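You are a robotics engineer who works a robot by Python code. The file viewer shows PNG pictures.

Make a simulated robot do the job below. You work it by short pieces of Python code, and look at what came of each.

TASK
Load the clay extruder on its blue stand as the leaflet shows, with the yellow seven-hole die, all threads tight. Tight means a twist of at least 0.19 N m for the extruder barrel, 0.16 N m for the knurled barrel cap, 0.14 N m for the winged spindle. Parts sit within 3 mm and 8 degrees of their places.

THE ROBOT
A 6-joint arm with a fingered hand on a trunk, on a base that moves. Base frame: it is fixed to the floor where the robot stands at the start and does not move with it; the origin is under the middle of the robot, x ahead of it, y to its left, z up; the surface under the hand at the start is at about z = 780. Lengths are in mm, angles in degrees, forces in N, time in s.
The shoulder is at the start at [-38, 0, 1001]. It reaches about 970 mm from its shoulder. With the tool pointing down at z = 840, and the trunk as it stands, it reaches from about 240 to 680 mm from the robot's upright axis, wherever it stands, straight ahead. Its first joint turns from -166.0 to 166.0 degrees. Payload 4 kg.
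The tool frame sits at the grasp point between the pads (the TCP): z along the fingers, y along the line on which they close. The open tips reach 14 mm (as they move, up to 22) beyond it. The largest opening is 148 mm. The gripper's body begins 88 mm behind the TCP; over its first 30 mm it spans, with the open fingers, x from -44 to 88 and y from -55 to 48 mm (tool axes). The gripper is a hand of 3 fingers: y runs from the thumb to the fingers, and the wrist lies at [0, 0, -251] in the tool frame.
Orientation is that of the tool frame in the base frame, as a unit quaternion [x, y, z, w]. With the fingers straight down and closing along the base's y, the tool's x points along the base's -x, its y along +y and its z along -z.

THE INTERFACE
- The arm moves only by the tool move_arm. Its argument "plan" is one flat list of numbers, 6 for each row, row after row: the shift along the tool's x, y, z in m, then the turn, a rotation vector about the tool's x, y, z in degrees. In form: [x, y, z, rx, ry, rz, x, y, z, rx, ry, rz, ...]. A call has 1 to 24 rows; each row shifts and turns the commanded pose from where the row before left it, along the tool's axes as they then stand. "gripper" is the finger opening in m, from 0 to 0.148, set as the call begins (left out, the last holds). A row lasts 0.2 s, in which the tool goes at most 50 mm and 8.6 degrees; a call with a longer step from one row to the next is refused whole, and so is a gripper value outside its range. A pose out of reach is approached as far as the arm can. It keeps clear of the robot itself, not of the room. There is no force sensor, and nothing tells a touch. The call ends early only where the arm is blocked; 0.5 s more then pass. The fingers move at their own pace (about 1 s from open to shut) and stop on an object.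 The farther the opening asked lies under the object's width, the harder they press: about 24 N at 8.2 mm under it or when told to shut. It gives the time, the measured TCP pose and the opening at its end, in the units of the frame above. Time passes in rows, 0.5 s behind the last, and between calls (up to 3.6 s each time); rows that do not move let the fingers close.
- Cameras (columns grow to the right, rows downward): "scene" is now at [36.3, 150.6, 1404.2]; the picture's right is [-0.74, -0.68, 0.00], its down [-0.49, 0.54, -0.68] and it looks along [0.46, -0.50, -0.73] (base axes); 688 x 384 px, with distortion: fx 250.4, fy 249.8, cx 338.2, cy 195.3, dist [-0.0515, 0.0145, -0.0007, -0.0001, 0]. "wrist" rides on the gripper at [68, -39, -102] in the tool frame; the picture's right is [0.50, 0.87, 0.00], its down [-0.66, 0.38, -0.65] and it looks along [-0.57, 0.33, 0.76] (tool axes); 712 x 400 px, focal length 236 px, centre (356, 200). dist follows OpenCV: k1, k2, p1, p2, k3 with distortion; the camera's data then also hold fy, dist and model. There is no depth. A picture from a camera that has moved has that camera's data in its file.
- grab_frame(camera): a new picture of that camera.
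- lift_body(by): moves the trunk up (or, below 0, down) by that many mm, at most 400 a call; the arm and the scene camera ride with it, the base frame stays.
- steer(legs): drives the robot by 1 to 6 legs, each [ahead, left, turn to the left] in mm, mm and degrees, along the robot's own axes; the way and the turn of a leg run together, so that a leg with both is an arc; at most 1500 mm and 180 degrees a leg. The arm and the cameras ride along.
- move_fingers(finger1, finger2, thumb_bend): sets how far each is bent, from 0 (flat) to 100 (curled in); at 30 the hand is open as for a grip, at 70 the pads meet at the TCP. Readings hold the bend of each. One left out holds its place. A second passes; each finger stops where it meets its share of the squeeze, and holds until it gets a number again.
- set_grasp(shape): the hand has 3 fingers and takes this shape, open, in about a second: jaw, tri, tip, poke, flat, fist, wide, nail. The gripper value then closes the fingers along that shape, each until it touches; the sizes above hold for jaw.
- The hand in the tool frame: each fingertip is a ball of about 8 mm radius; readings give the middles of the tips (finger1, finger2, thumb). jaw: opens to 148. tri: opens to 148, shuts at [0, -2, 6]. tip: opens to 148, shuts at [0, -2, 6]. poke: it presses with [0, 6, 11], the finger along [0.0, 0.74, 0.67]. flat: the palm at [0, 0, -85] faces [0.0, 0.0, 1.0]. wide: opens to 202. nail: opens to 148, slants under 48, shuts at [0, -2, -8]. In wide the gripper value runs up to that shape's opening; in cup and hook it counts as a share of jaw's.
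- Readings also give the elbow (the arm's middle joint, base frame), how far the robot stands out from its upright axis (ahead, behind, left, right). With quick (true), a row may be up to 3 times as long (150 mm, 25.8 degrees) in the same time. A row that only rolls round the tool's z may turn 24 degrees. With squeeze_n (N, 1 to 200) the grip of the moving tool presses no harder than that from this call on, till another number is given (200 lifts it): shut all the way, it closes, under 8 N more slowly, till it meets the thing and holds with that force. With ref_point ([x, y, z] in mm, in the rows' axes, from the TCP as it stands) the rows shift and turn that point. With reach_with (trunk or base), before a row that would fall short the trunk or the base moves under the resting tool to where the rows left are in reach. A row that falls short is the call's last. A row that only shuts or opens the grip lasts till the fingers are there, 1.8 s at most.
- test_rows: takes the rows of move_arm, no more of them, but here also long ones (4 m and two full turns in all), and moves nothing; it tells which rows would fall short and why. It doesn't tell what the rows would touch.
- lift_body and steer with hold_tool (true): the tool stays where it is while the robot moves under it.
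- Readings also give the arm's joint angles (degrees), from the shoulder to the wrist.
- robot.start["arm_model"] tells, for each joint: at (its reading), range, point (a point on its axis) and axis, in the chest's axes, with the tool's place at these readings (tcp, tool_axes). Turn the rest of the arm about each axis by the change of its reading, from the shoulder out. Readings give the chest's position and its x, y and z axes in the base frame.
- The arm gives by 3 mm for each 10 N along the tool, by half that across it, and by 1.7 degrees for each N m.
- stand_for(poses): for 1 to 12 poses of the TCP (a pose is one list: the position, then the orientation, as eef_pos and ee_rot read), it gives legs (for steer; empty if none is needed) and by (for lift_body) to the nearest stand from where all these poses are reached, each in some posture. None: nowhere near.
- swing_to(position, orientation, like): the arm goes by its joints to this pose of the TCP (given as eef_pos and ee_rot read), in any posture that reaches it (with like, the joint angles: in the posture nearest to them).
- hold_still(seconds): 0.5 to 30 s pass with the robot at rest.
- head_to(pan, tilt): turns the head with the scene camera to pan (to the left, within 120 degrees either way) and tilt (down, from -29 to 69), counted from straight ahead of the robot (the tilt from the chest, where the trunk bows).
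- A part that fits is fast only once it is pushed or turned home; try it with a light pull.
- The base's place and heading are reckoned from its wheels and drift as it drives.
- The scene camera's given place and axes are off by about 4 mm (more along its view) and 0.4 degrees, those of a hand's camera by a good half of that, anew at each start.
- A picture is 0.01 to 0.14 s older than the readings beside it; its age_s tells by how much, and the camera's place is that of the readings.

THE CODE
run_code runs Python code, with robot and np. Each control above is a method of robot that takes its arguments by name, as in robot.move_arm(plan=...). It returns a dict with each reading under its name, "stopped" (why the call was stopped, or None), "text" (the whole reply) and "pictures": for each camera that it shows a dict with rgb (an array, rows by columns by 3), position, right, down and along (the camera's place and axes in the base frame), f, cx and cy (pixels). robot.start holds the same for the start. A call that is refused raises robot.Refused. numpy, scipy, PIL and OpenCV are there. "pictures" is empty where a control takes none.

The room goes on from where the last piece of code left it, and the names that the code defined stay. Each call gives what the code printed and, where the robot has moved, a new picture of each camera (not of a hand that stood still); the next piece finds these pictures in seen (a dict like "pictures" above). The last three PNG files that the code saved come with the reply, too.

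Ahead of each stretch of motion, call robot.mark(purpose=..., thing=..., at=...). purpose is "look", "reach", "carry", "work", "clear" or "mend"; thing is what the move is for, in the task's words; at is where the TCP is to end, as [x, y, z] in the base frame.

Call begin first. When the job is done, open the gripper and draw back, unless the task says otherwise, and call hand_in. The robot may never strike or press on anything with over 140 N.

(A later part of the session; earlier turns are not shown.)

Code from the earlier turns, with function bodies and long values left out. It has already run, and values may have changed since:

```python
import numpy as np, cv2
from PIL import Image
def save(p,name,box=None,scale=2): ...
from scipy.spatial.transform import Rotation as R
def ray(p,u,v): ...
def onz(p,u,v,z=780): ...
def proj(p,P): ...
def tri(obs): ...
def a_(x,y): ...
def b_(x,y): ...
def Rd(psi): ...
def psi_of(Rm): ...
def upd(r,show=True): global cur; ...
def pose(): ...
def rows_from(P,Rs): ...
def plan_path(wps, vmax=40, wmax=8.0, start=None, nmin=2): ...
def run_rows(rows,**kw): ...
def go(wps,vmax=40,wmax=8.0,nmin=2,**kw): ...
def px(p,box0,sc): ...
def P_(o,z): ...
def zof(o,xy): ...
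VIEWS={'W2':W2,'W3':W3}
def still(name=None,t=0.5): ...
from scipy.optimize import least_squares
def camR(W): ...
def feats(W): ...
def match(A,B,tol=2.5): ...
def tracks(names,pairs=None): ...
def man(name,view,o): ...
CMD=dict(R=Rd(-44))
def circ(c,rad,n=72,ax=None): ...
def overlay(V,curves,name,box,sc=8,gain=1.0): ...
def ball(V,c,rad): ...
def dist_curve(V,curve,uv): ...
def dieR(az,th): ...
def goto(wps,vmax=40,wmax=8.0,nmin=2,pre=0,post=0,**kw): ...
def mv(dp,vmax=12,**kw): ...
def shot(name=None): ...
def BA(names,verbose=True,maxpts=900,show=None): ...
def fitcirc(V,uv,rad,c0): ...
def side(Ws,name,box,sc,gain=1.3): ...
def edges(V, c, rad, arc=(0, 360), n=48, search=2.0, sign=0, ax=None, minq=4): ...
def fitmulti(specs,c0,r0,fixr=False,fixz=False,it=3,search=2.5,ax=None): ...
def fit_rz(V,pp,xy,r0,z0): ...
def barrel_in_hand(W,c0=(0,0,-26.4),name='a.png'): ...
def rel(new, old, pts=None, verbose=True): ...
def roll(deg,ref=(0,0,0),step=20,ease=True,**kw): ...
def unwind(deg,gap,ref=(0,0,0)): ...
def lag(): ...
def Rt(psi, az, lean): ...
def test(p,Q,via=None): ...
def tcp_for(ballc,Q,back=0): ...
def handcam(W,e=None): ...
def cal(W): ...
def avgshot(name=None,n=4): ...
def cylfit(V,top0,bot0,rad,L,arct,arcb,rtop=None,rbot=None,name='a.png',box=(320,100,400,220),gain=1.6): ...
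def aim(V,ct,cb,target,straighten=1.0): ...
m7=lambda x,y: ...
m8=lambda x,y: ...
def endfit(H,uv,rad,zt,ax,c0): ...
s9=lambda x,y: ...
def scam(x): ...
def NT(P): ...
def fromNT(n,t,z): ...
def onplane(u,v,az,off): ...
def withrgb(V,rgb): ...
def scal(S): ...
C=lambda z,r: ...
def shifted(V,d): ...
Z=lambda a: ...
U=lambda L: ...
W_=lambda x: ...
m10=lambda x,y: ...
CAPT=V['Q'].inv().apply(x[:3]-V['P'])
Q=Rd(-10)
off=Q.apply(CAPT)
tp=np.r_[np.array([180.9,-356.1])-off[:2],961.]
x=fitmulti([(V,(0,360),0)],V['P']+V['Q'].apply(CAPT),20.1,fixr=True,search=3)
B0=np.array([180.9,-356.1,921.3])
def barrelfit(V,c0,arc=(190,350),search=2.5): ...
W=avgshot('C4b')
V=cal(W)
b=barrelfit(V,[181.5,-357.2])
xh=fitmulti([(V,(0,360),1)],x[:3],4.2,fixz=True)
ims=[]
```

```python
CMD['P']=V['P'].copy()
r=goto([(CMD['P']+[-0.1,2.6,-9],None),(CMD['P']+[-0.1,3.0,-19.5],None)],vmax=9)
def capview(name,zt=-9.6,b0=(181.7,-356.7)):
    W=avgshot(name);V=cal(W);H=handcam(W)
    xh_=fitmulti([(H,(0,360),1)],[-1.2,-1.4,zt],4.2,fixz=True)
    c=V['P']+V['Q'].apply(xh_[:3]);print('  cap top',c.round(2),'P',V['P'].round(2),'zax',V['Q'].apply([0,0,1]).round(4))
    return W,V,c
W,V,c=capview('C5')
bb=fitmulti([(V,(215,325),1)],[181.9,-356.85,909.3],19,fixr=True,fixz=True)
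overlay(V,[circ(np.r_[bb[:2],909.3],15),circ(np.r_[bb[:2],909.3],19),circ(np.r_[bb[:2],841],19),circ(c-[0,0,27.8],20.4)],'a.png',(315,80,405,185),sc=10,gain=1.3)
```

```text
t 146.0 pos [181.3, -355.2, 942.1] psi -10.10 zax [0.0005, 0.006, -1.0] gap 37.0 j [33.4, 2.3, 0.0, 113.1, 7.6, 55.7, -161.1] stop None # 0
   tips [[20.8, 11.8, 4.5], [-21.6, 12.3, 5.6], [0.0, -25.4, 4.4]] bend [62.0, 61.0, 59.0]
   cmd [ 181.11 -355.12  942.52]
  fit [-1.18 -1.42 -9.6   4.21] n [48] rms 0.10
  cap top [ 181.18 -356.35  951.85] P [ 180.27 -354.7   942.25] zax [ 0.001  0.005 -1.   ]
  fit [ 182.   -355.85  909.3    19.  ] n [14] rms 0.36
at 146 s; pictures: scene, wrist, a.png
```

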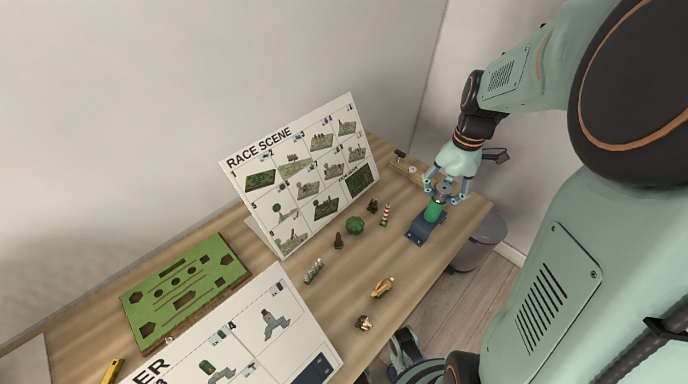

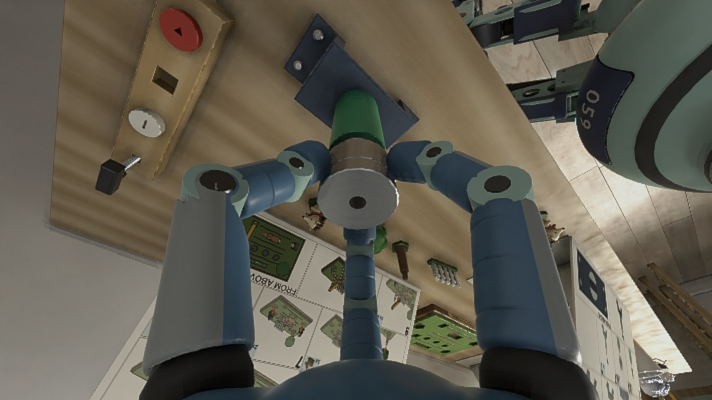

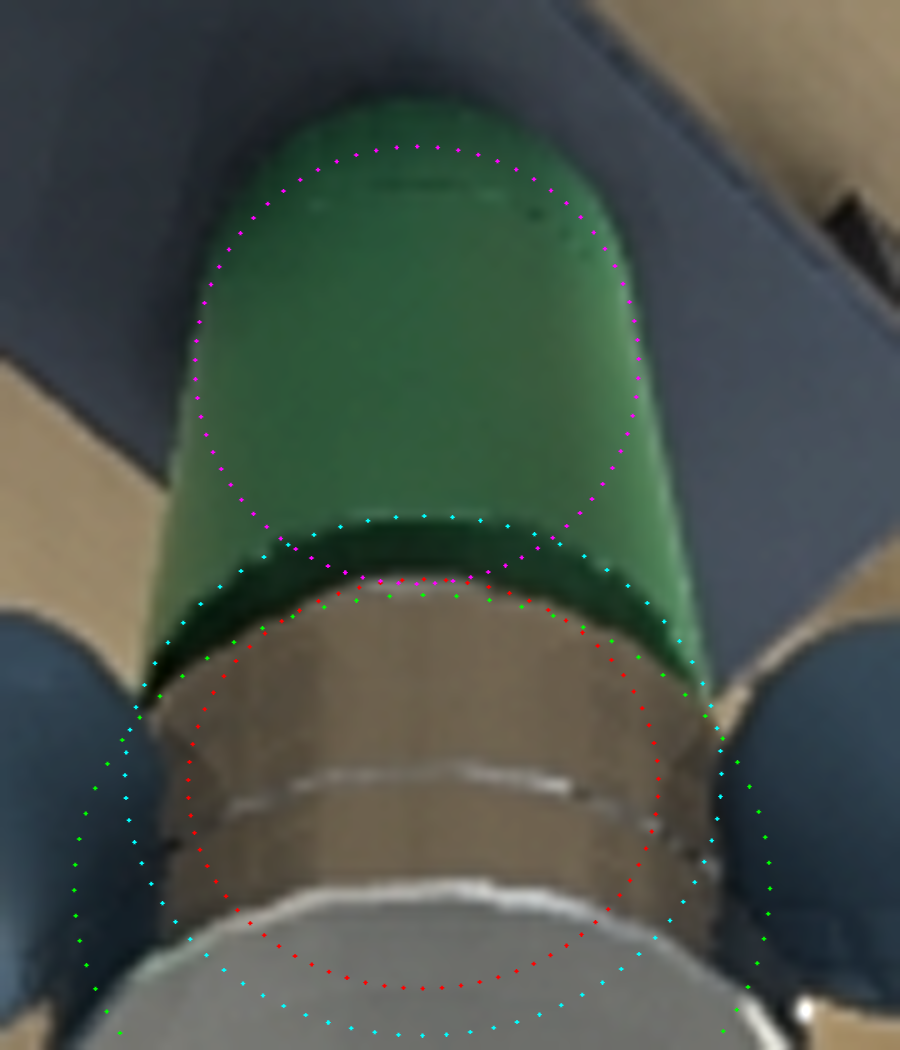

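```python
r=goto([(CMD['P']+[0.5,0.35,-2],None),(CMD['P']+[0.5,0.35,-7],None)],vmax=4)
W,V,c=capview('C6')
bb=fitmulti([(V,(225,315),1)],[181.9,-356.2,909.3],18.75,fixr=True,fixz=True)
overlay(V,[circ(np.r_[bb[:2],909.3],19),circ(c-[0,0,27.8],20.4)],'a.png',(315,80,405,185),sc=10,gain=1.3)
```

```text
t 146.7 pos [181.1, -355.1, 934.2] psi -10.10 zax [0.0005, 0.006, -1.0] gap 37.0 j [33.2, 2.8, 0.0, 113.6, 7.6, 54.6, -161.1] stop None # 0
   tips [[20.8, 11.8, 4.5], [-21.6, 12.3, 5.6], [0.0, -25.4, 4.4]] bend [62.0, 61.0, 59.0]
   cmd [ 181.61 -354.77  935.52]
  fit [-0.89 -1.24 -9.6   4.22] n [48] rms 0.11
  cap top [ 181.78 -356.14  943.91] P [ 181.14 -354.71  934.32] zax [ 0.001  0.005 -1.   ]
  fit [ 181.69 -356.16  909.3    18.75] n [11] rms 0.40
at 147 s; pictures: scene, wrist, a.png
```

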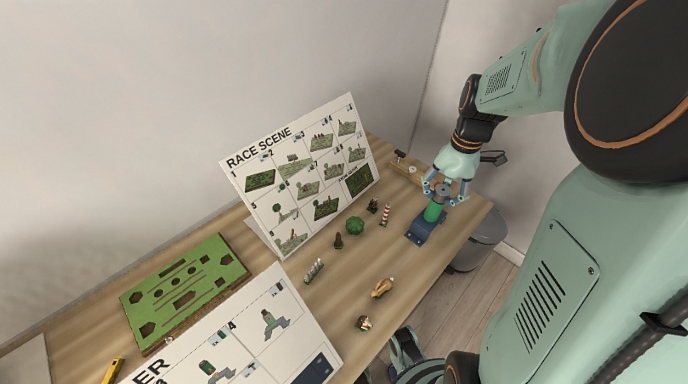

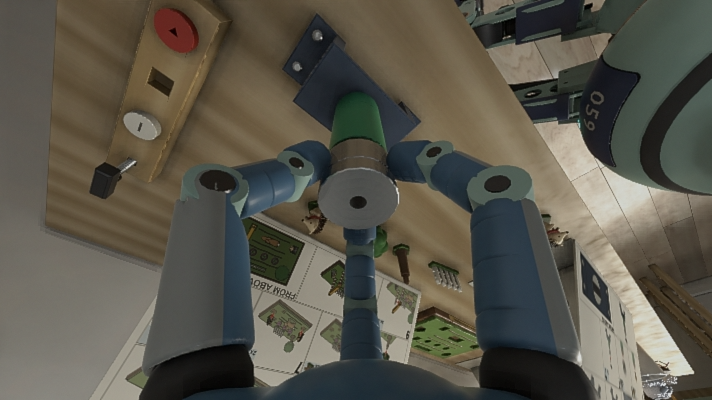

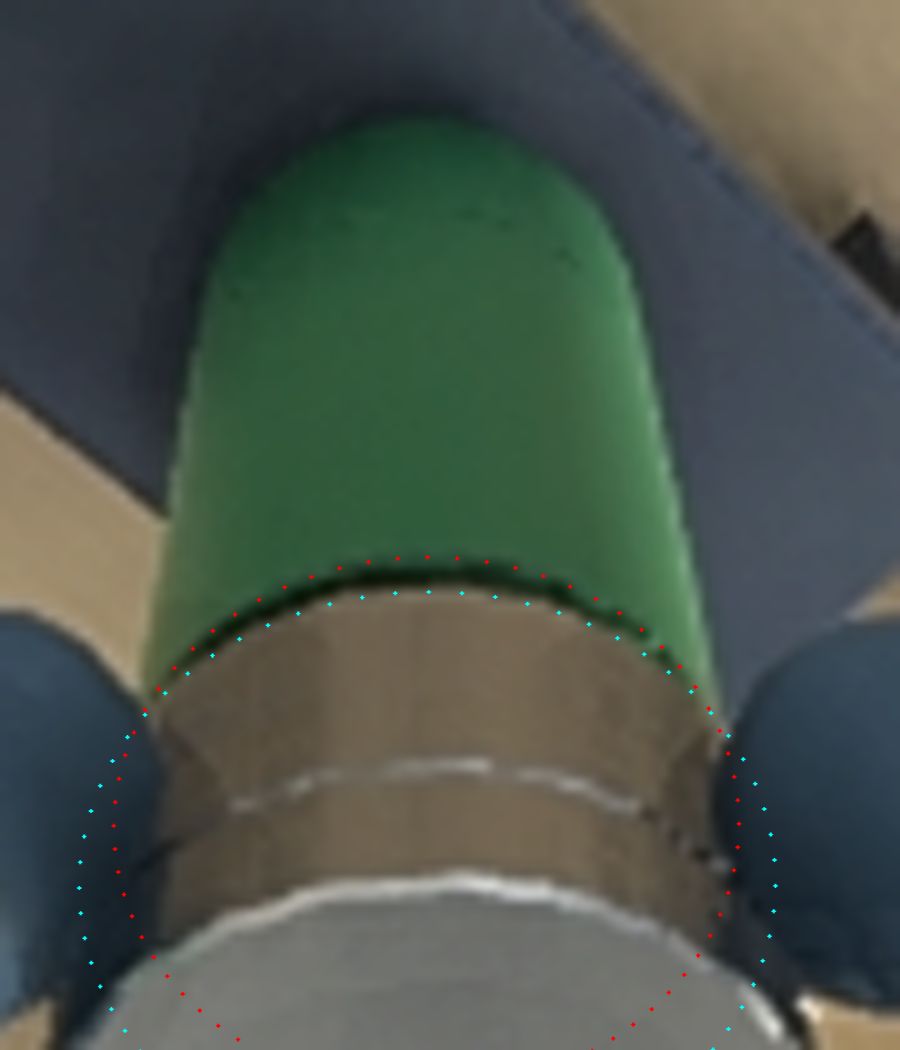

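```python
r=mv([0,0,-3],vmax=3)
W,V,c=capview('C7')
overlay(V,[circ(np.r_[bb[:2],909.3],19),circ(c-[0,0,27.8],20.4)],'a.png',(315,80,405,185),sc=10,gain=1.3)
a,_=lag()
```

```text
t 147.5 pos [180.6, -354.7, 934.9] psi -9.98 zax [0.002, -0.0002, -1.0] gap 37.4 j [33.1, 2.7, 0.0, 113.9, 7.7, 54.1, -161.0] stop None # 0
   tips [[20.8, 11.8, 4.5], [-21.5, 12.0, 5.2], [0.0, -25.4, 4.4]] bend [62.0, 61.0, 59.0]
   cmd [ 181.61 -354.77  932.52]
  fit [-1.37 -1.29 -9.6   4.25] n [48] rms 0.10
  cap top [ 181.57 -355.39  944.13] P [ 180.47 -353.89  934.53] zax [ 0.002  0.    -1.   ]
   lag eef 0.02 cam 0.03 z cam 1035.8
at 148 s; pictures: scene, wrist, a.png
```

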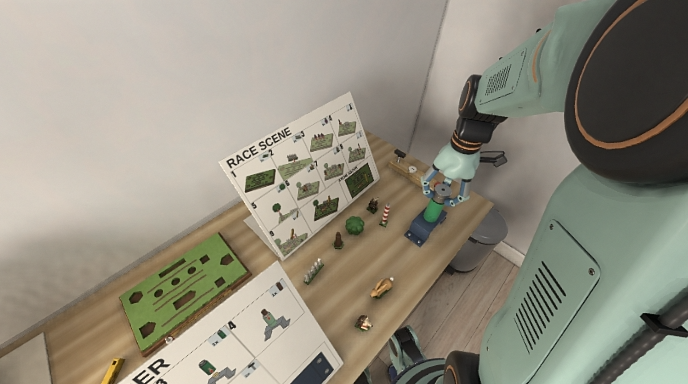

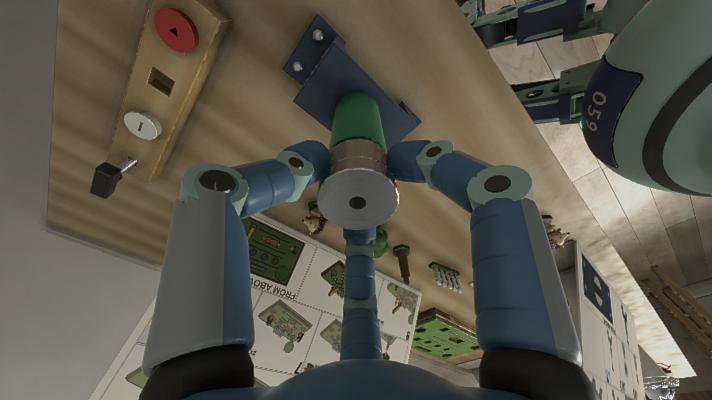

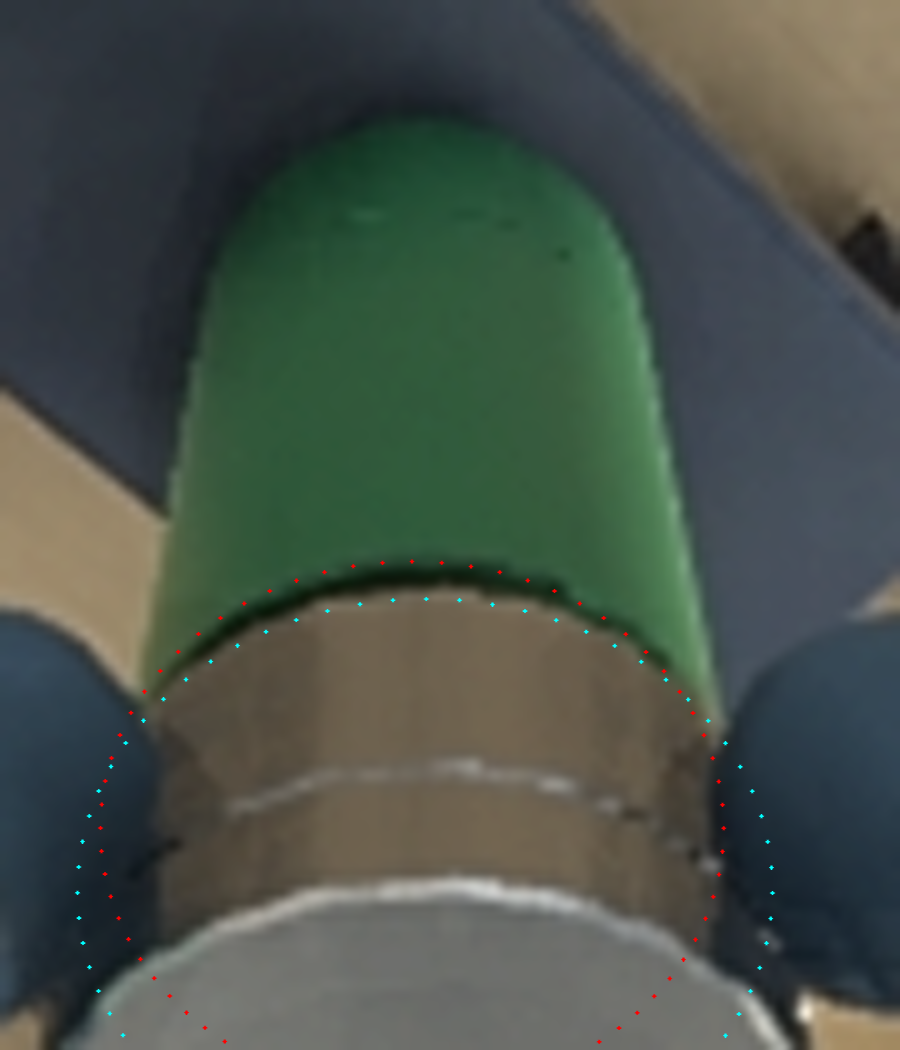

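```python
robot.mark(purpose='work',thing='knurled barrel cap',at=[181.5,-356,928])
REFC=(-0.9,-1.2,0)
r=roll(322,ref=REFC,step=22)
W,V,c=capview('C8')
a,_=lag()
overlay(V,[circ(np.r_[c[:2],909.3],19),circ(c-[0,0,27.8],20.4)],'a.png',(305,80,415,240),sc=7,gain=1.3)
```

```text
t 151.4 pos [180.8, -354.7, 931.8] psi 27.88 zax [0.0078, 0.0019, -1.0] gap 37.1 j [33.5, 2.9, 0.0, 114.0, 8.2, 54.0, 160.4] stop None # 0
   tips [[21.1, 11.4, 6.0], [-22.3, 11.7, 6.2], [-0.2, -27.5, 5.0]] bend [62.0, 61.0, 59.0]
   cmd [ 180.93 -355.47  932.52] psi 28.00
  fit [-1.19 -1.48 -9.6   4.22] n [48] rms 0.09
  cap top [ 181.38 -355.69  941.99] P [ 179.72 -354.92  932.38] zax [ 0.008  0.002 -1.   ]
   lag eef -0.12 cam -0.20 z cam 1034.3
at 151 s; pictures: scene, wrist, a.png
```

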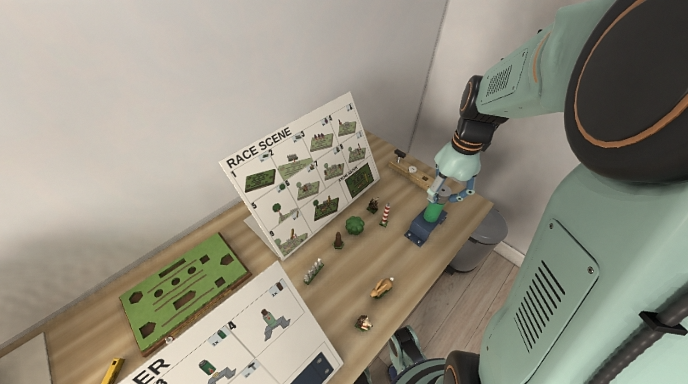

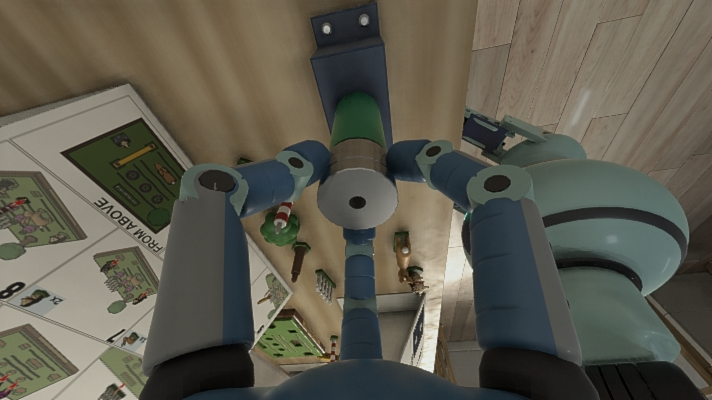

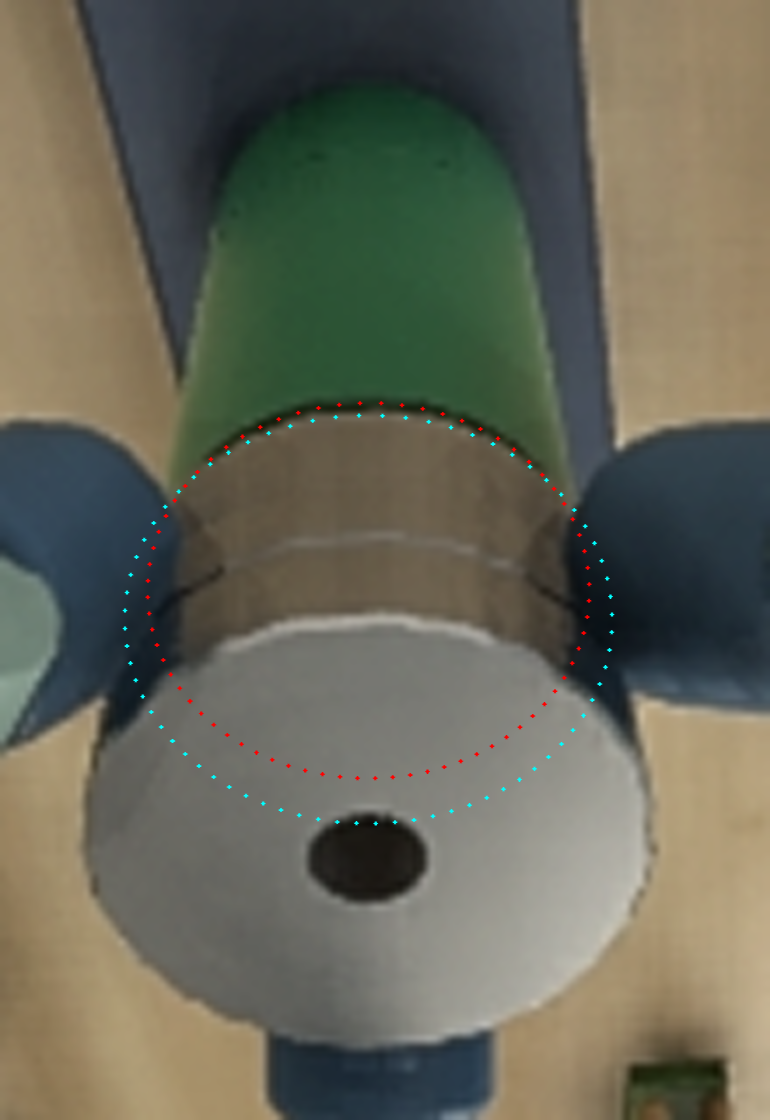

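```python
def screw(deg,pitch,ref,step=22,extra=0.0,**kw):
    n=int(np.ceil(abs(deg)/step))+(1 if abs(deg)>2*step else 0);w=np.ones(n)
    if n>=4: w[0]=w[-1]=0.5
    w=w/w.sum();rows=np.zeros((n,6));rows[:,5]=w*deg;dz=pitch*deg/360+extra;rows[:,2]=w*dz/1000
    kw['ref_point']=[float(v) for v in ref]
    r=run_rows(rows,**kw)
    c=CMD['P']+CMD['R'].apply(np.array(ref)+[0,0,dz]);CMD['R']=CMD['R']*R.from_rotvec([0,0,deg],degrees=True);CMD['P']=c-CMD['R'].apply(ref)
    print('   cmd',CMD['P'].round(2),'psi %.2f'%psi_of(CMD['R']));return r
r=unwind(322,0.052,ref=REFC)
W,V,c=capview('C9')
r=run_rows([[0]*6],gripper=0.0,squeeze_n=14)
r=screw(322,2.0,REFC,extra=0.4)
W,V,c=capview('C10')
a,_=lag()
overlay(V,[circ(np.r_[c[:2],909.3],19),circ(c-[0,0,27.8],20.4)],'a.png',(305,80,415,240),sc=7,gain=1.3)
```

```text
t 155.6 pos [180.0, -354.4, 931.8] psi -9.76 zax [0.0005, 0.006, -1.0] gap 53.6 j [33.2, 3.0, 0.0, 114.0, 7.7, 54.2, -161.4] stop None # 0
   tips [[29.8, 17.1, 4.9], [-29.7, 17.7, 5.6], [0.4, -34.1, 6.3]] bend [56.0, 56.0, 55.0]
  fit [-2.35 -1.67 -9.6   4.28] n [48] rms 0.14
  cap top [ 181.79 -356.18  941.35] P [ 179.76 -354.09  931.76] zax [ 0.001  0.005 -1.   ]
t 156.9 pos [179.9, -354.4, 931.9] psi -9.98 zax [0.0007, 0.008, -1.0] gap 39.1 j [33.2, 3.0, 0.0, 114.0, 7.7, 54.2, -161.1] stop None # 0
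   tips [[21.8, 13.1, 6.0], [-22.5, 12.7, 6.5], [-0.4, -29.9, 6.4]] bend [61.0, 60.0, 58.0]
t 160.6 pos [180.4, -354.8, 929.5] psi 27.66 zax [0.0015, 0.0024, -1.0] gap 37.9 j [33.2, 3.0, 0.0, 114.3, 7.7, 53.4, 161.2] stop None # 0
   tips [[21.1, 12.2, 5.0], [-21.1, 13.1, 4.3], [-0.2, -27.5, 4.8]] bend [62.0, 61.0, 59.0]
   cmd [ 180.93 -355.47  930.33] psi 28.00
  fit [-2.46 -1.29 -9.6   4.31] n [48] rms 0.07
  cap top [ 182.49 -354.86  938.93] P [ 179.73 -354.83  929.33] zax [ 0.001  0.002 -1.   ]
   lag eef -0.34 cam -0.47 z cam 1030.8
at 161 s; pictures: scene, wrist, a.png
```

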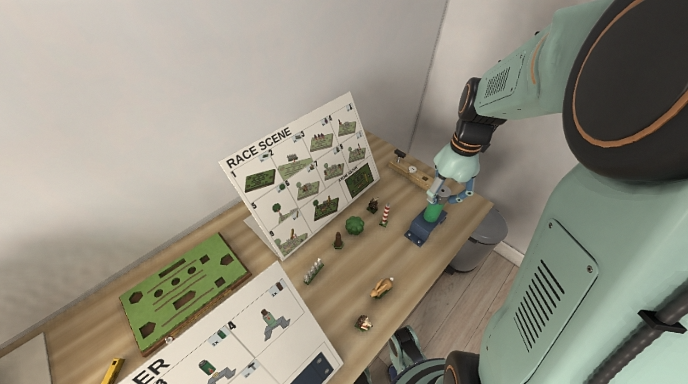

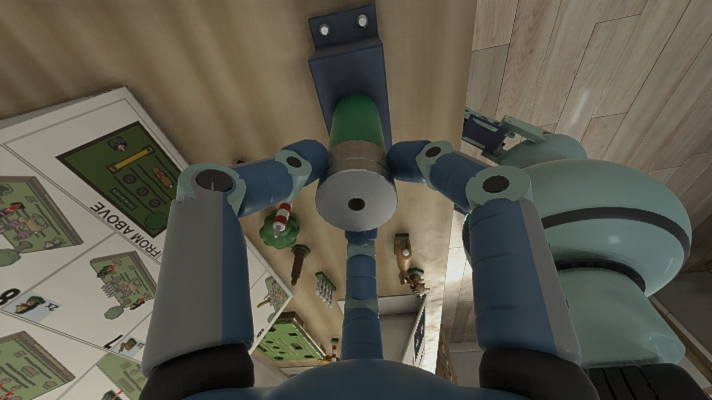

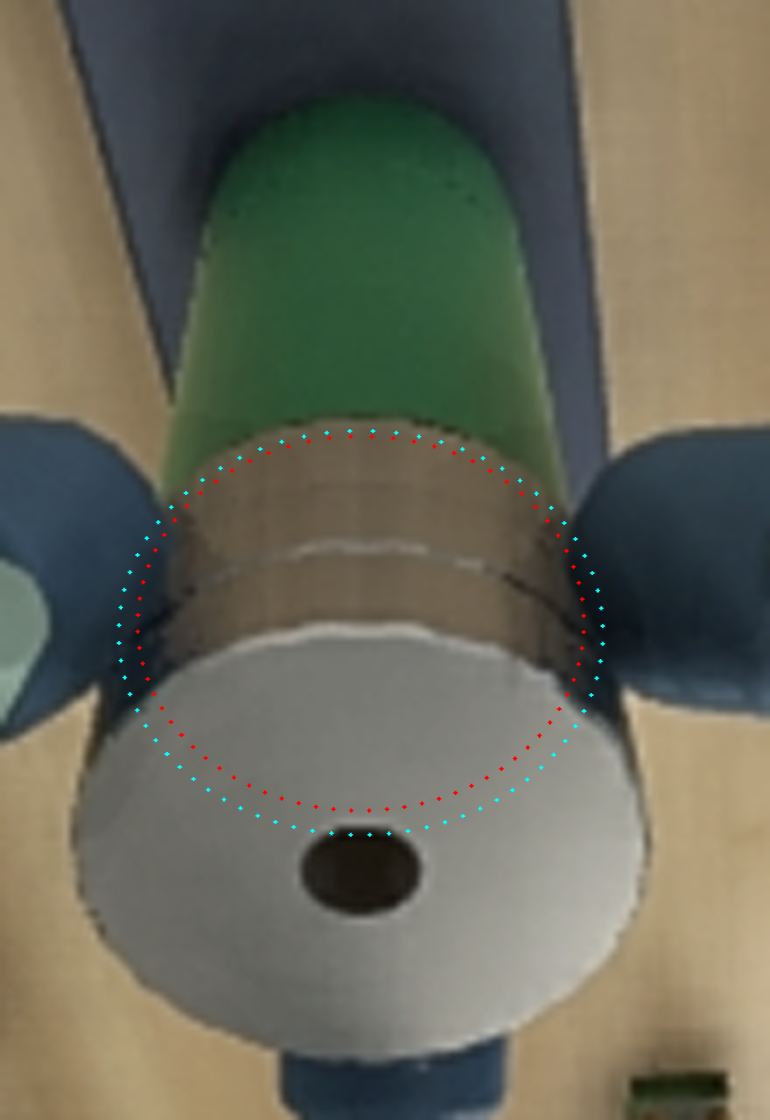

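```python
r=unwind(322,0.052,ref=REFC)
W,V,c=capview('C11')
r=run_rows([[0]*6],gripper=0.0,squeeze_n=16)
W,V,c=capview('C11b')
r=screw(322,2.0,REFC,extra=-0.3)
W,V,c=capview('C12')
a,_=lag()
side([VIEWS['C10'],VIEWS['C12']],'a.png',(290,80,430,260),5,gain=1.4)
side([VIEWS['C9'],VIEWS['C11']],'b.png',(290,80,430,260),5,gain=1.4)
```

```text
t 164.8 pos [181.2, -354.4, 930.5] psi -9.87 zax [0.0, 0.0, -1.0] gap 53.8 j [33.0, 2.9, 0.0, 114.4, 7.6, 53.4, -161.0] stop None # 0
   tips [[30.1, 16.3, 6.6], [-29.4, 16.7, 5.0], [-0.6, -33.4, 5.2]] bend [56.0, 56.0, 55.0]
  fit [-1.96 -1.61 -9.6   4.29] n [48] rms 0.09
  cap top [ 182.86 -355.93  939.31] P [ 181.21 -354.01  929.7 ] zax [ 0. -0. -1.]
t 166.1 pos [180.9, -354.8, 930.1] psi -10.33 zax [0.002, -0.0002, -1.0] gap 38.3 j [33.0, 2.9, 0.0, 114.4, 7.6, 53.4, -160.7] stop None # 0
   tips [[19.8, 11.7, 4.9], [-22.3, 13.0, 5.1], [-0.2, -26.5, 4.4]] bend [62.0, 61.0, 59.0]
  fit [-2.31 -1.1  -9.6   4.3 ] n [48] rms 0.11
  cap top [ 183.08 -356.06  938.79] P [ 181.02 -354.58  929.19] zax [ 0.001 -0.001 -1.   ]
t 170.2 pos [179.8, -354.6, 927.3] psi 27.91 zax [0.0015, 0.0024, -1.0] gap 38.4 j [33.3, 3.2, 0.0, 114.3, 7.9, 53.3, 160.7] stop None # 0
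   tips [[19.8, 11.7, 4.9], [-19.9, 14.2, 5.1], [-0.2, -26.5, 4.4]] bend [62.0, 61.0, 59.0]
   cmd [ 180.93 -355.47  928.84] psi 28.00
  fit [-2.5  -0.91 -9.6   4.3 ] n [48] rms 0.10
  cap top [ 182.33 -354.78  937.35] P [ 179.71 -355.12  927.74] zax [ 0.002  0.003 -1.   ]
   lag eef -0.09 cam -0.21 z cam 1029.7
at 170 s; pictures: scene, wrist, a.png, b.png
```

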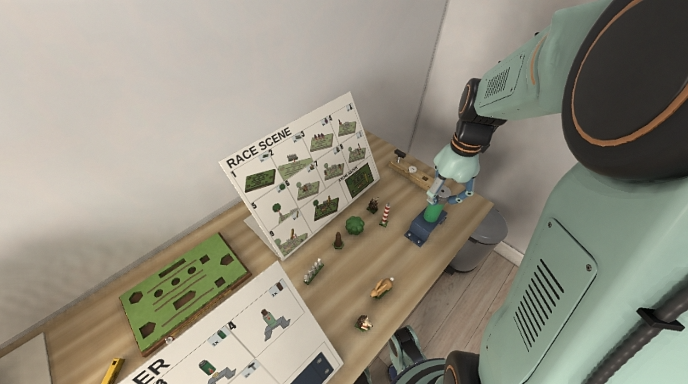

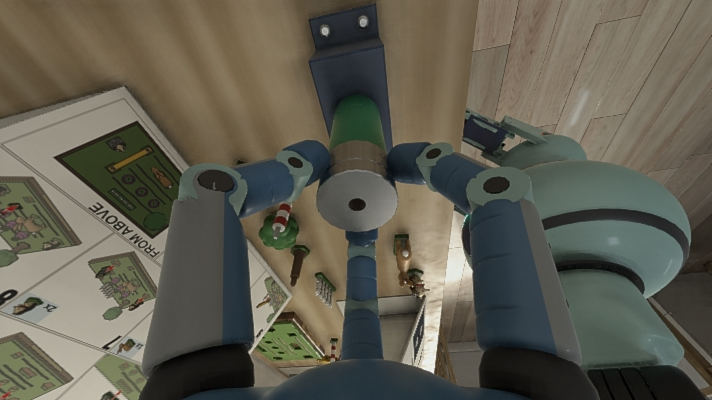

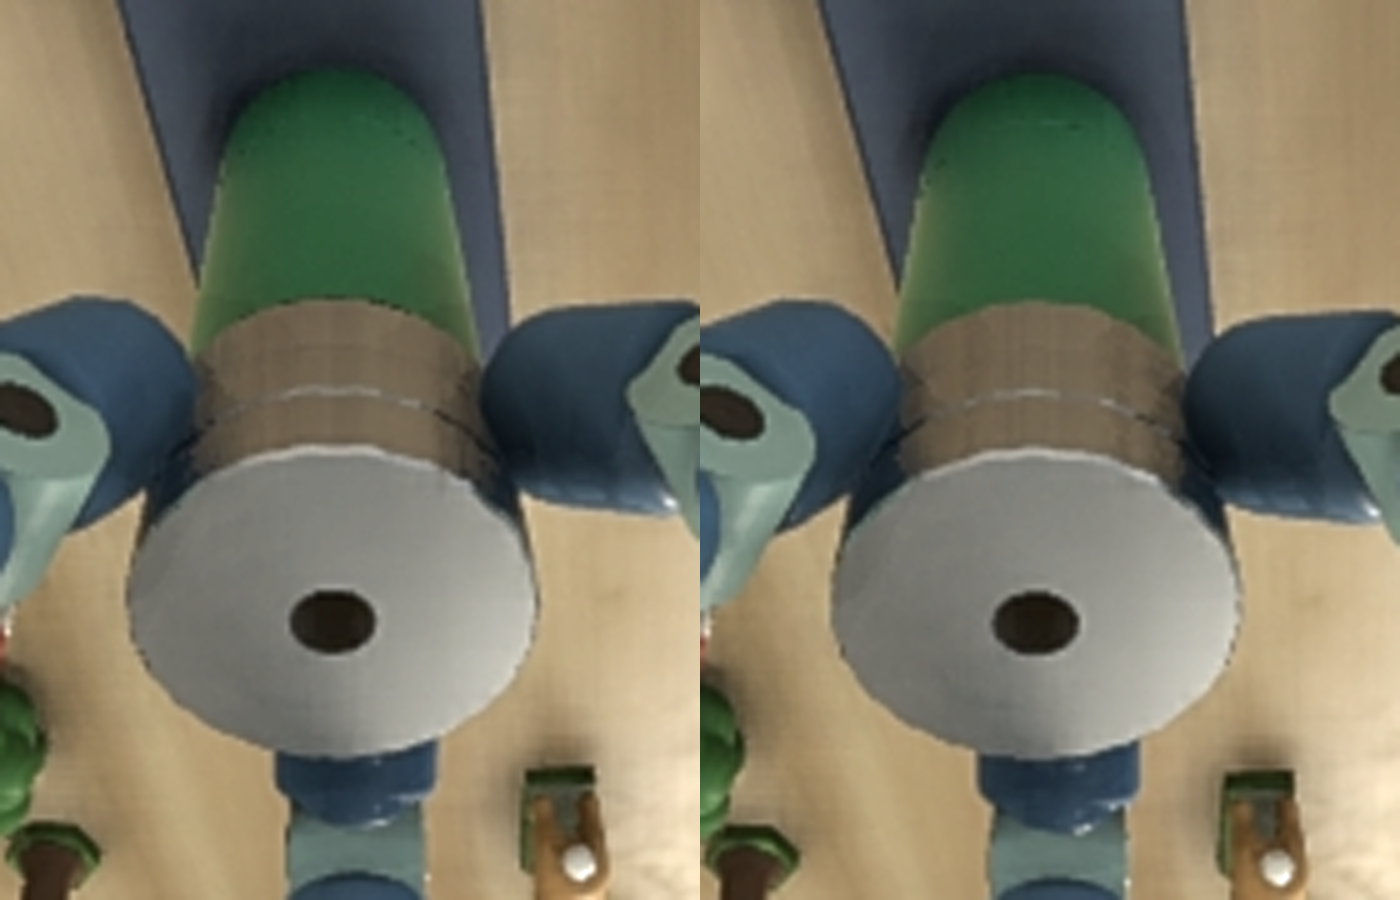

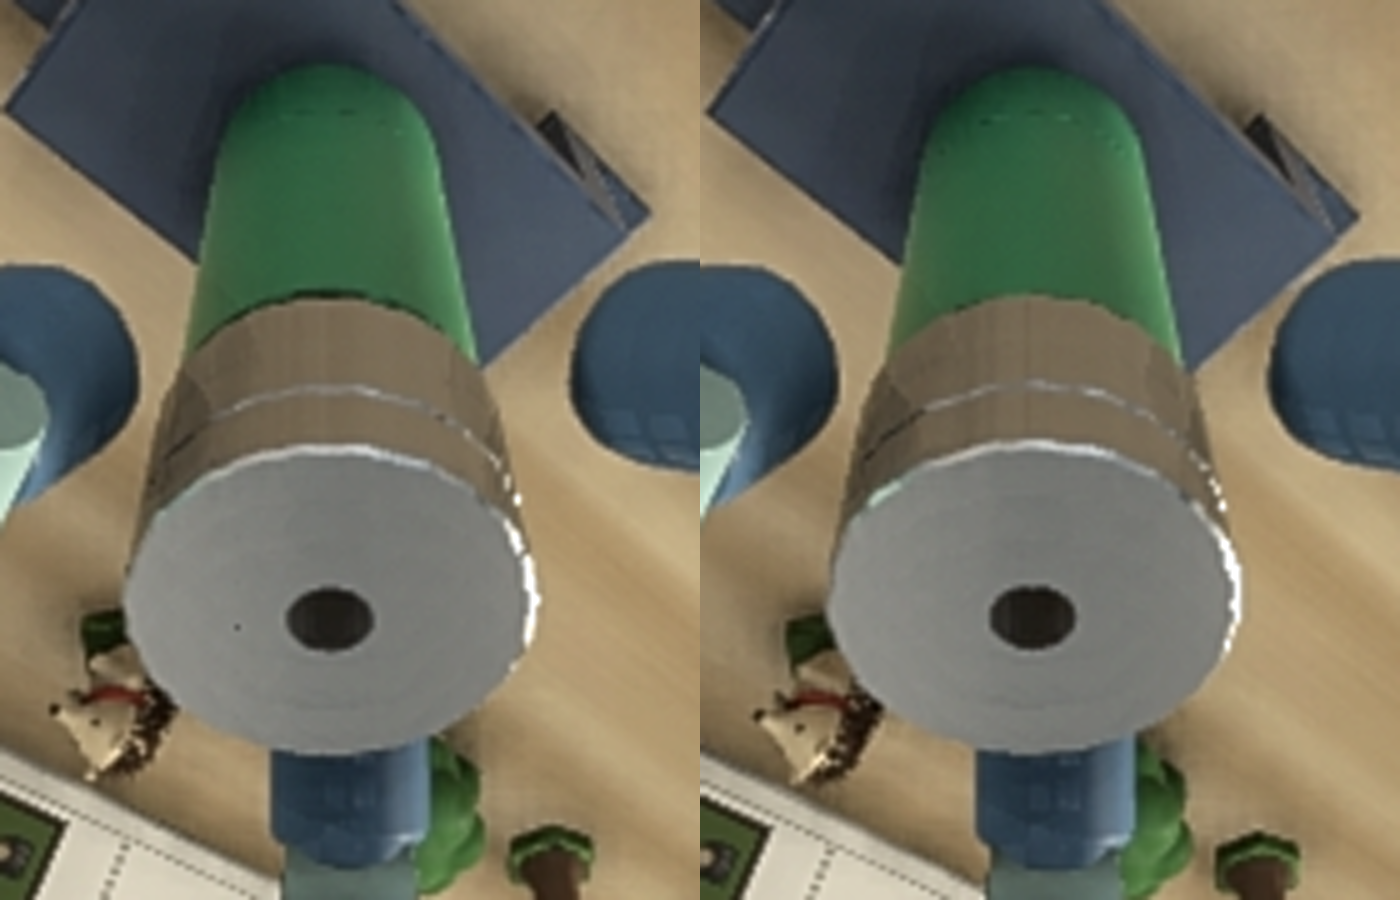

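```python
r=unwind(322,0.052,ref=REFC)
W,V,c=capview('C13')
r=run_rows([[0]*6],gripper=0.0,squeeze_n=24)
W,V,c=capview('C13b');a,_=lag()
r=screw(130,2.0,REFC,step=18)
W,V,c=capview('C14');a,_=lag()
side([VIEWS['C13b'],VIEWS['C14']],'a.png',(270,120,450,300),4,gain=1.4)
```

```text
t 175.0 pos [180.3, -352.6, 928.0] psi -9.98 zax [0.0025, 0.0058, -1.0] gap 53.0 j [33.2, 3.2, 0.0, 114.4, 8.0, 53.6, -161.5] stop None # 0
   tips [[29.1, 17.7, 6.4], [-28.7, 17.6, 6.4], [-0.1, -34.2, 6.1]] bend [56.0, 56.0, 55.0]
  fit [-2.26 -1.88 -9.6   4.27] n [48] rms 0.08
  cap top [ 182.53 -355.07  937.92] P [ 180.66 -352.77  928.33] zax [ 0.003  0.005 -1.   ]
t 176.3 pos [180.1, -352.6, 927.9] psi -9.98 zax [0.0025, 0.0058, -1.0] gap 36.8 j [33.2, 3.2, 0.0, 114.4, 7.9, 53.5, -161.4] stop None # 0
   tips [[20.4, 11.7, 6.2], [-22.7, 12.6, 5.3], [-0.4, -26.5, 5.2]] bend [62.0, 61.0, 59.0]
  fit [-2.55 -1.85 -9.6   4.26] n [48] rms 0.11
  cap top [ 182.63 -355.05  937.82] P [ 180.46 -352.73  928.23] zax [ 0.003  0.005 -1.   ]
   lag eef 0.02 cam 0.03 z cam 1030.0
t 178.6 pos [182.7, -357.5, 927.1] psi -139.50 zax [-0.0014, 0.0038, -1.0] gap 36.7 j [32.9, 3.6, 0.0, 113.9, 7.7, 53.4, -31.5] stop None # 0
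   tips [[21.6, 8.7, 5.0], [-17.4, 17.0, 4.4], [-0.3, -25.9, 5.4]] bend [62.0, 62.0, 59.0]
   cmd [ 183.75 -356.45  928.12] psi -140.00
  fit [-1.68 -0.34 -9.6   4.32] n [48] rms 0.13
  cap top [ 180.98 -359.15  936.89] P [ 182.48 -358.29  927.29] zax [-0.001  0.003 -1.   ]
   lag eef 0.50 cam 0.60 z cam 1029.5
at 179 s; pictures: scene, wrist, a.png
```

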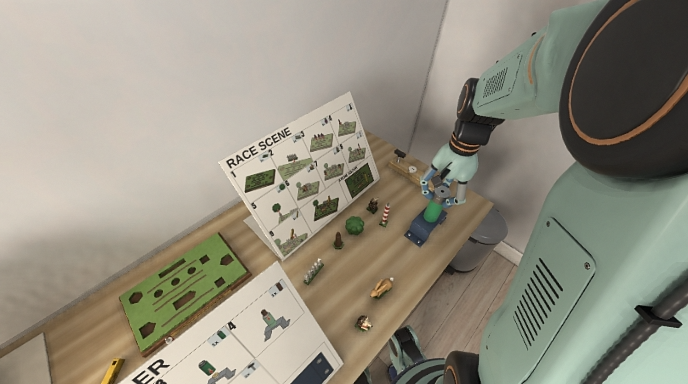

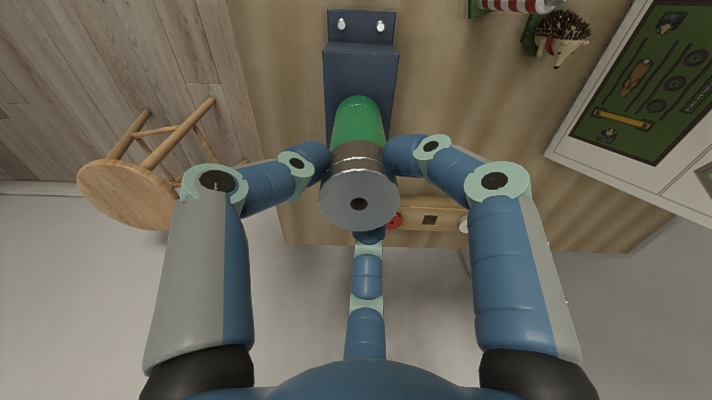

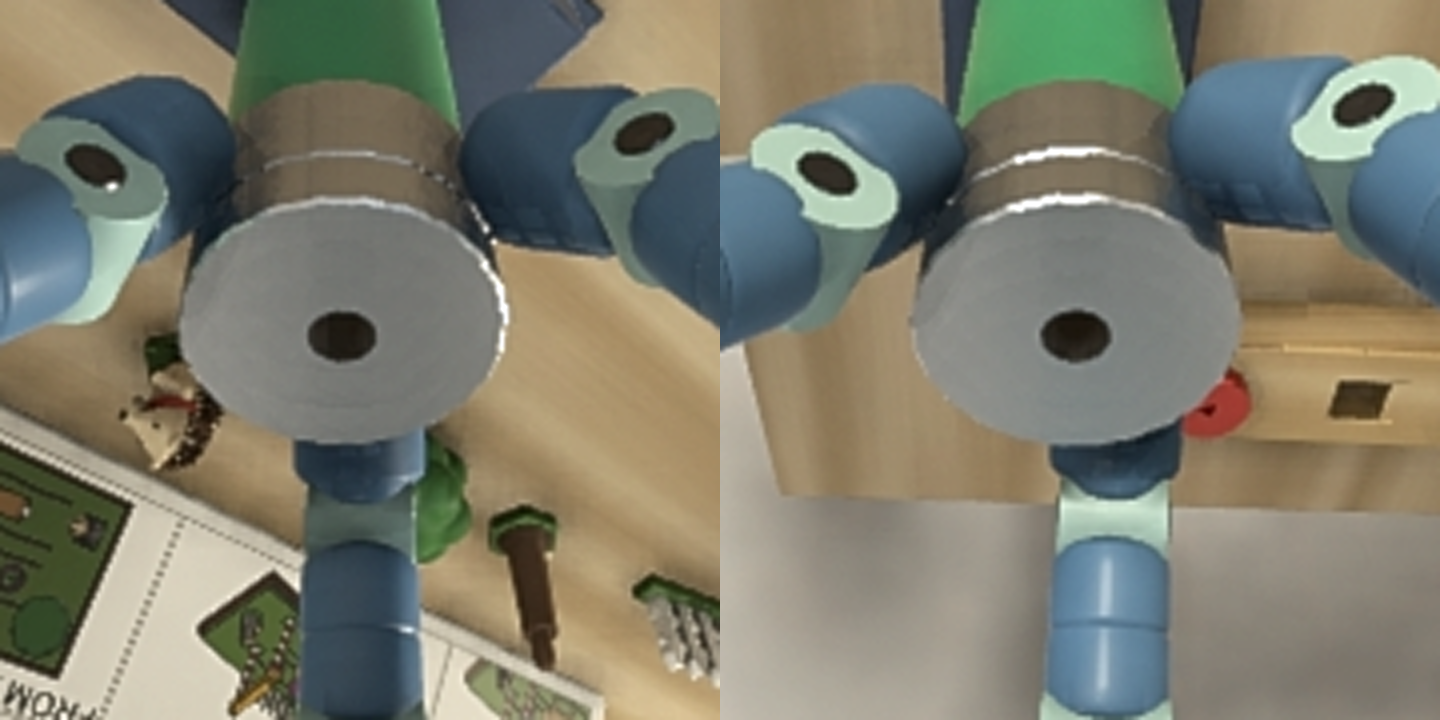

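```python
import matplotlib
def flutes(name,zt=-10.9):
    W=VIEWS[name];H=handcam(W);V=cal(W)
    import io,contextlib
    with contextlib.redirect_stdout(io.StringIO()): xh_=fitmulti([(H,(0,360),1)],[-1.2,-1.0,zt],4.2,fixz=True)
    e=edges(H,xh_[:3],20.1,(0,360),n=240,search=2.5,sign=0,minq=3)
    P=np.array([onz(H,u,v,zt) for u,v in e])-xh_[:3]
    Pw=V['Q'].apply(P)
    return np.degrees(np.arctan2(Pw[:,1],Pw[:,0]))%360,np.hypot(P[:,0],P[:,1]),np.degrees(np.arctan2(P[:,1],P[:,0]))%360
def spec(name):
    a,rr,at=flutes(name);t=np.radians(a);out=[]
    for n in range(6,41):
        A=np.c_[np.ones_like(t),np.cos(t),np.sin(t),np.cos(2*t),np.sin(2*t),np.cos(3*t),np.sin(3*t),np.cos(n*t),np.sin(n*t)]
        s=np.linalg.lstsq(A,rr,rcond=None)[0];out.append((n,np.hypot(*s[-2:]),np.degrees(np.arctan2(s[-1],s[-2]))/n%(360/n)))
    out.sort(key=lambda o:-o[1]);print(name,[(n,round(m,3),round(p,1)) for n,m,p in out[:4]])
for k in ['C8','C9','C10','C11','C12','C13','C13b','C14']: spec(k)
```

```text
Traceback (most recent call last):
  File "code121", line 1, in <module>
    import matplotlib
ModuleNotFoundError: No module named 'matplotlib'
at 179 s; pictures: none, as the robot has not moved
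```

```python
import io,contextlib
def flutes(name,zt=-10.9):
    W=VIEWS[name];H=handcam(W);V=cal(W)
    with contextlib.redirect_stdout(io.StringIO()): xh_=fitmulti([(H,(0,360),1)],[-1.2,-1.0,zt],4.2,fixz=True)
    e=edges(H,xh_[:3],20.1,(0,360),n=240,search=2.5,sign=0,minq=3)
    P=np.array([onz(H,u,v,zt) for u,v in e])-xh_[:3]
    Pw=V['Q'].apply(P)
    return np.degrees(np.arctan2(Pw[:,1],Pw[:,0]))%360,np.hypot(P[:,0],P[:,1]),np.degrees(np.arctan2(P[:,1],P[:,0]))%360
def spec(name):
    a,rr,at=flutes(name);t=np.radians(a);out=[]
    for n in range(6,41):
        A=np.c_[np.ones_like(t),np.cos(t),np.sin(t),np.cos(2*t),np.sin(2*t),np.cos(3*t),np.sin(3*t),np.cos(n*t),np.sin(n*t)]
        s=np.linalg.lstsq(A,rr,rcond=None)[0];out.append((n,np.hypot(*s[-2:]),np.degrees(np.arctan2(s[-1],s[-2]))/n%(360/n)))
    out.sort(key=lambda o:-o[1]);print(name,[(n,round(float(m),3),round(float(p),1)) for n,m,p in out[:4]])
for k in ['C8','C9','C10','C11','C12','C13','C13b','C14']: spec(k)
side([VIEWS['C13'],VIEWS['C14']],'a.png',(312,135,408,235),8,gain=1.6)
```

```text
C8 [(9, 0.146, 17.8), (24, 0.101, 10.4), (11, 0.097, 11.1), (8, 0.097, 37.6)]
C9 [(24, 0.093, 11.1), (8, 0.075, 13.9), (12, 0.07, 20.4), (14, 0.066, 16.1)]
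C10 [(8, 0.109, 37.8), (11, 0.093, 10.8), (13, 0.069, 10.9), (24, 0.067, 4.5)]
C11 [(12, 0.131, 23.3), (24, 0.088, 4.6), (13, 0.087, 9.9), (22, 0.082, 2.7)]
C12 [(24, 0.115, 11.8), (6, 0.094, 55.2), (8, 0.091, 38.5), (19, 0.074, 1.3)]
C13 [(12, 0.108, 24.6), (15, 0.087, 23.8), (31, 0.075, 5.5), (22, 0.075, 0.3)]
C13b [(9, 0.115, 18.8), (12, 0.102, 28.0), (7, 0.094, 5.2), (15, 0.093, 23.7)]
C14 [(24, 0.101, 2.4), (19, 0.093, 18.8), (11, 0.079, 9.9), (6, 0.077, 54.6)]
at 179 s; pictures: a.png
```

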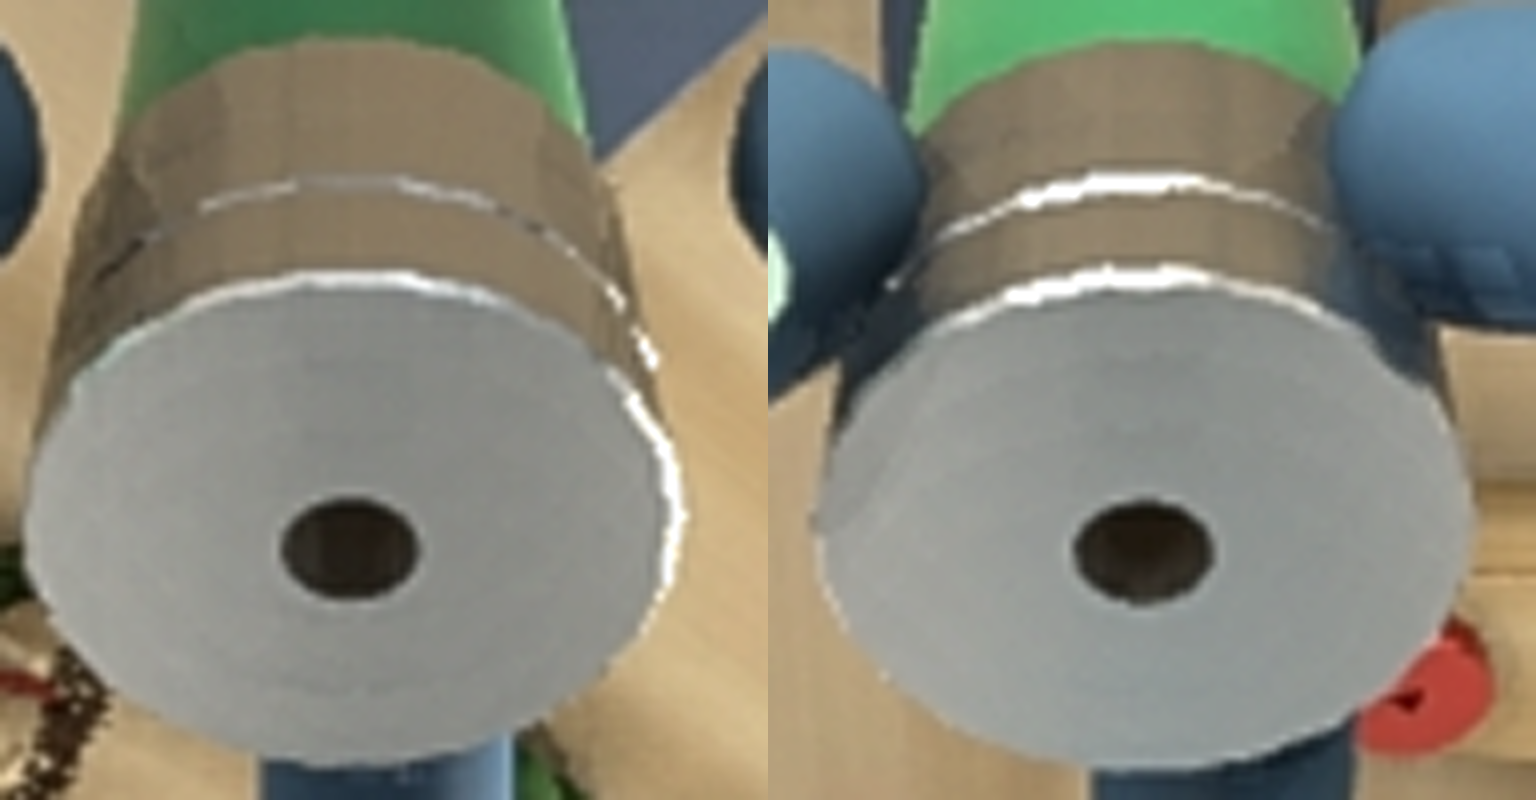

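```python
r=roll(22,ref=REFC,step=7.5,ease=False)
W,V,c=capview('C15');a,_=lag();spec('C15')
side([VIEWS['C14'],VIEWS['C15']],'a.png',(270,120,450,300),4,gain=1.4)
```

```text
t 179.7 pos [184.9, -354.8, 928.5] psi -160.89 zax [-0.0033, 0.0076, -1.0] gap 35.9 j [32.7, 3.6, 0.0, 113.9, 7.6, 53.6, -9.7] stop None # 0
   tips [[21.4, 2.6, 4.3], [-14.9, 20.5, 4.3], [-0.6, -25.1, 4.9]] bend [64.0, 62.0, 60.0]
   cmd [ 183.51 -356.97  928.12] psi -162.00
  fit [-1.12 -1.04 -9.6   5.55] n [12] rms 0.49
  cap top [ 183.8  -354.95  936.7 ] P [ 185.16 -355.49  927.09] zax [-0.003  0.008 -1.   ]
   lag eef 1.11 cam 1.14 z cam 1027.8
C15 [(6, 0.308, 1.2), (7, 0.267, 49.7), (9, 0.229, 2.4), (8, 0.212, 43.8)]
at 180 s; pictures: scene, wrist, a.png
```

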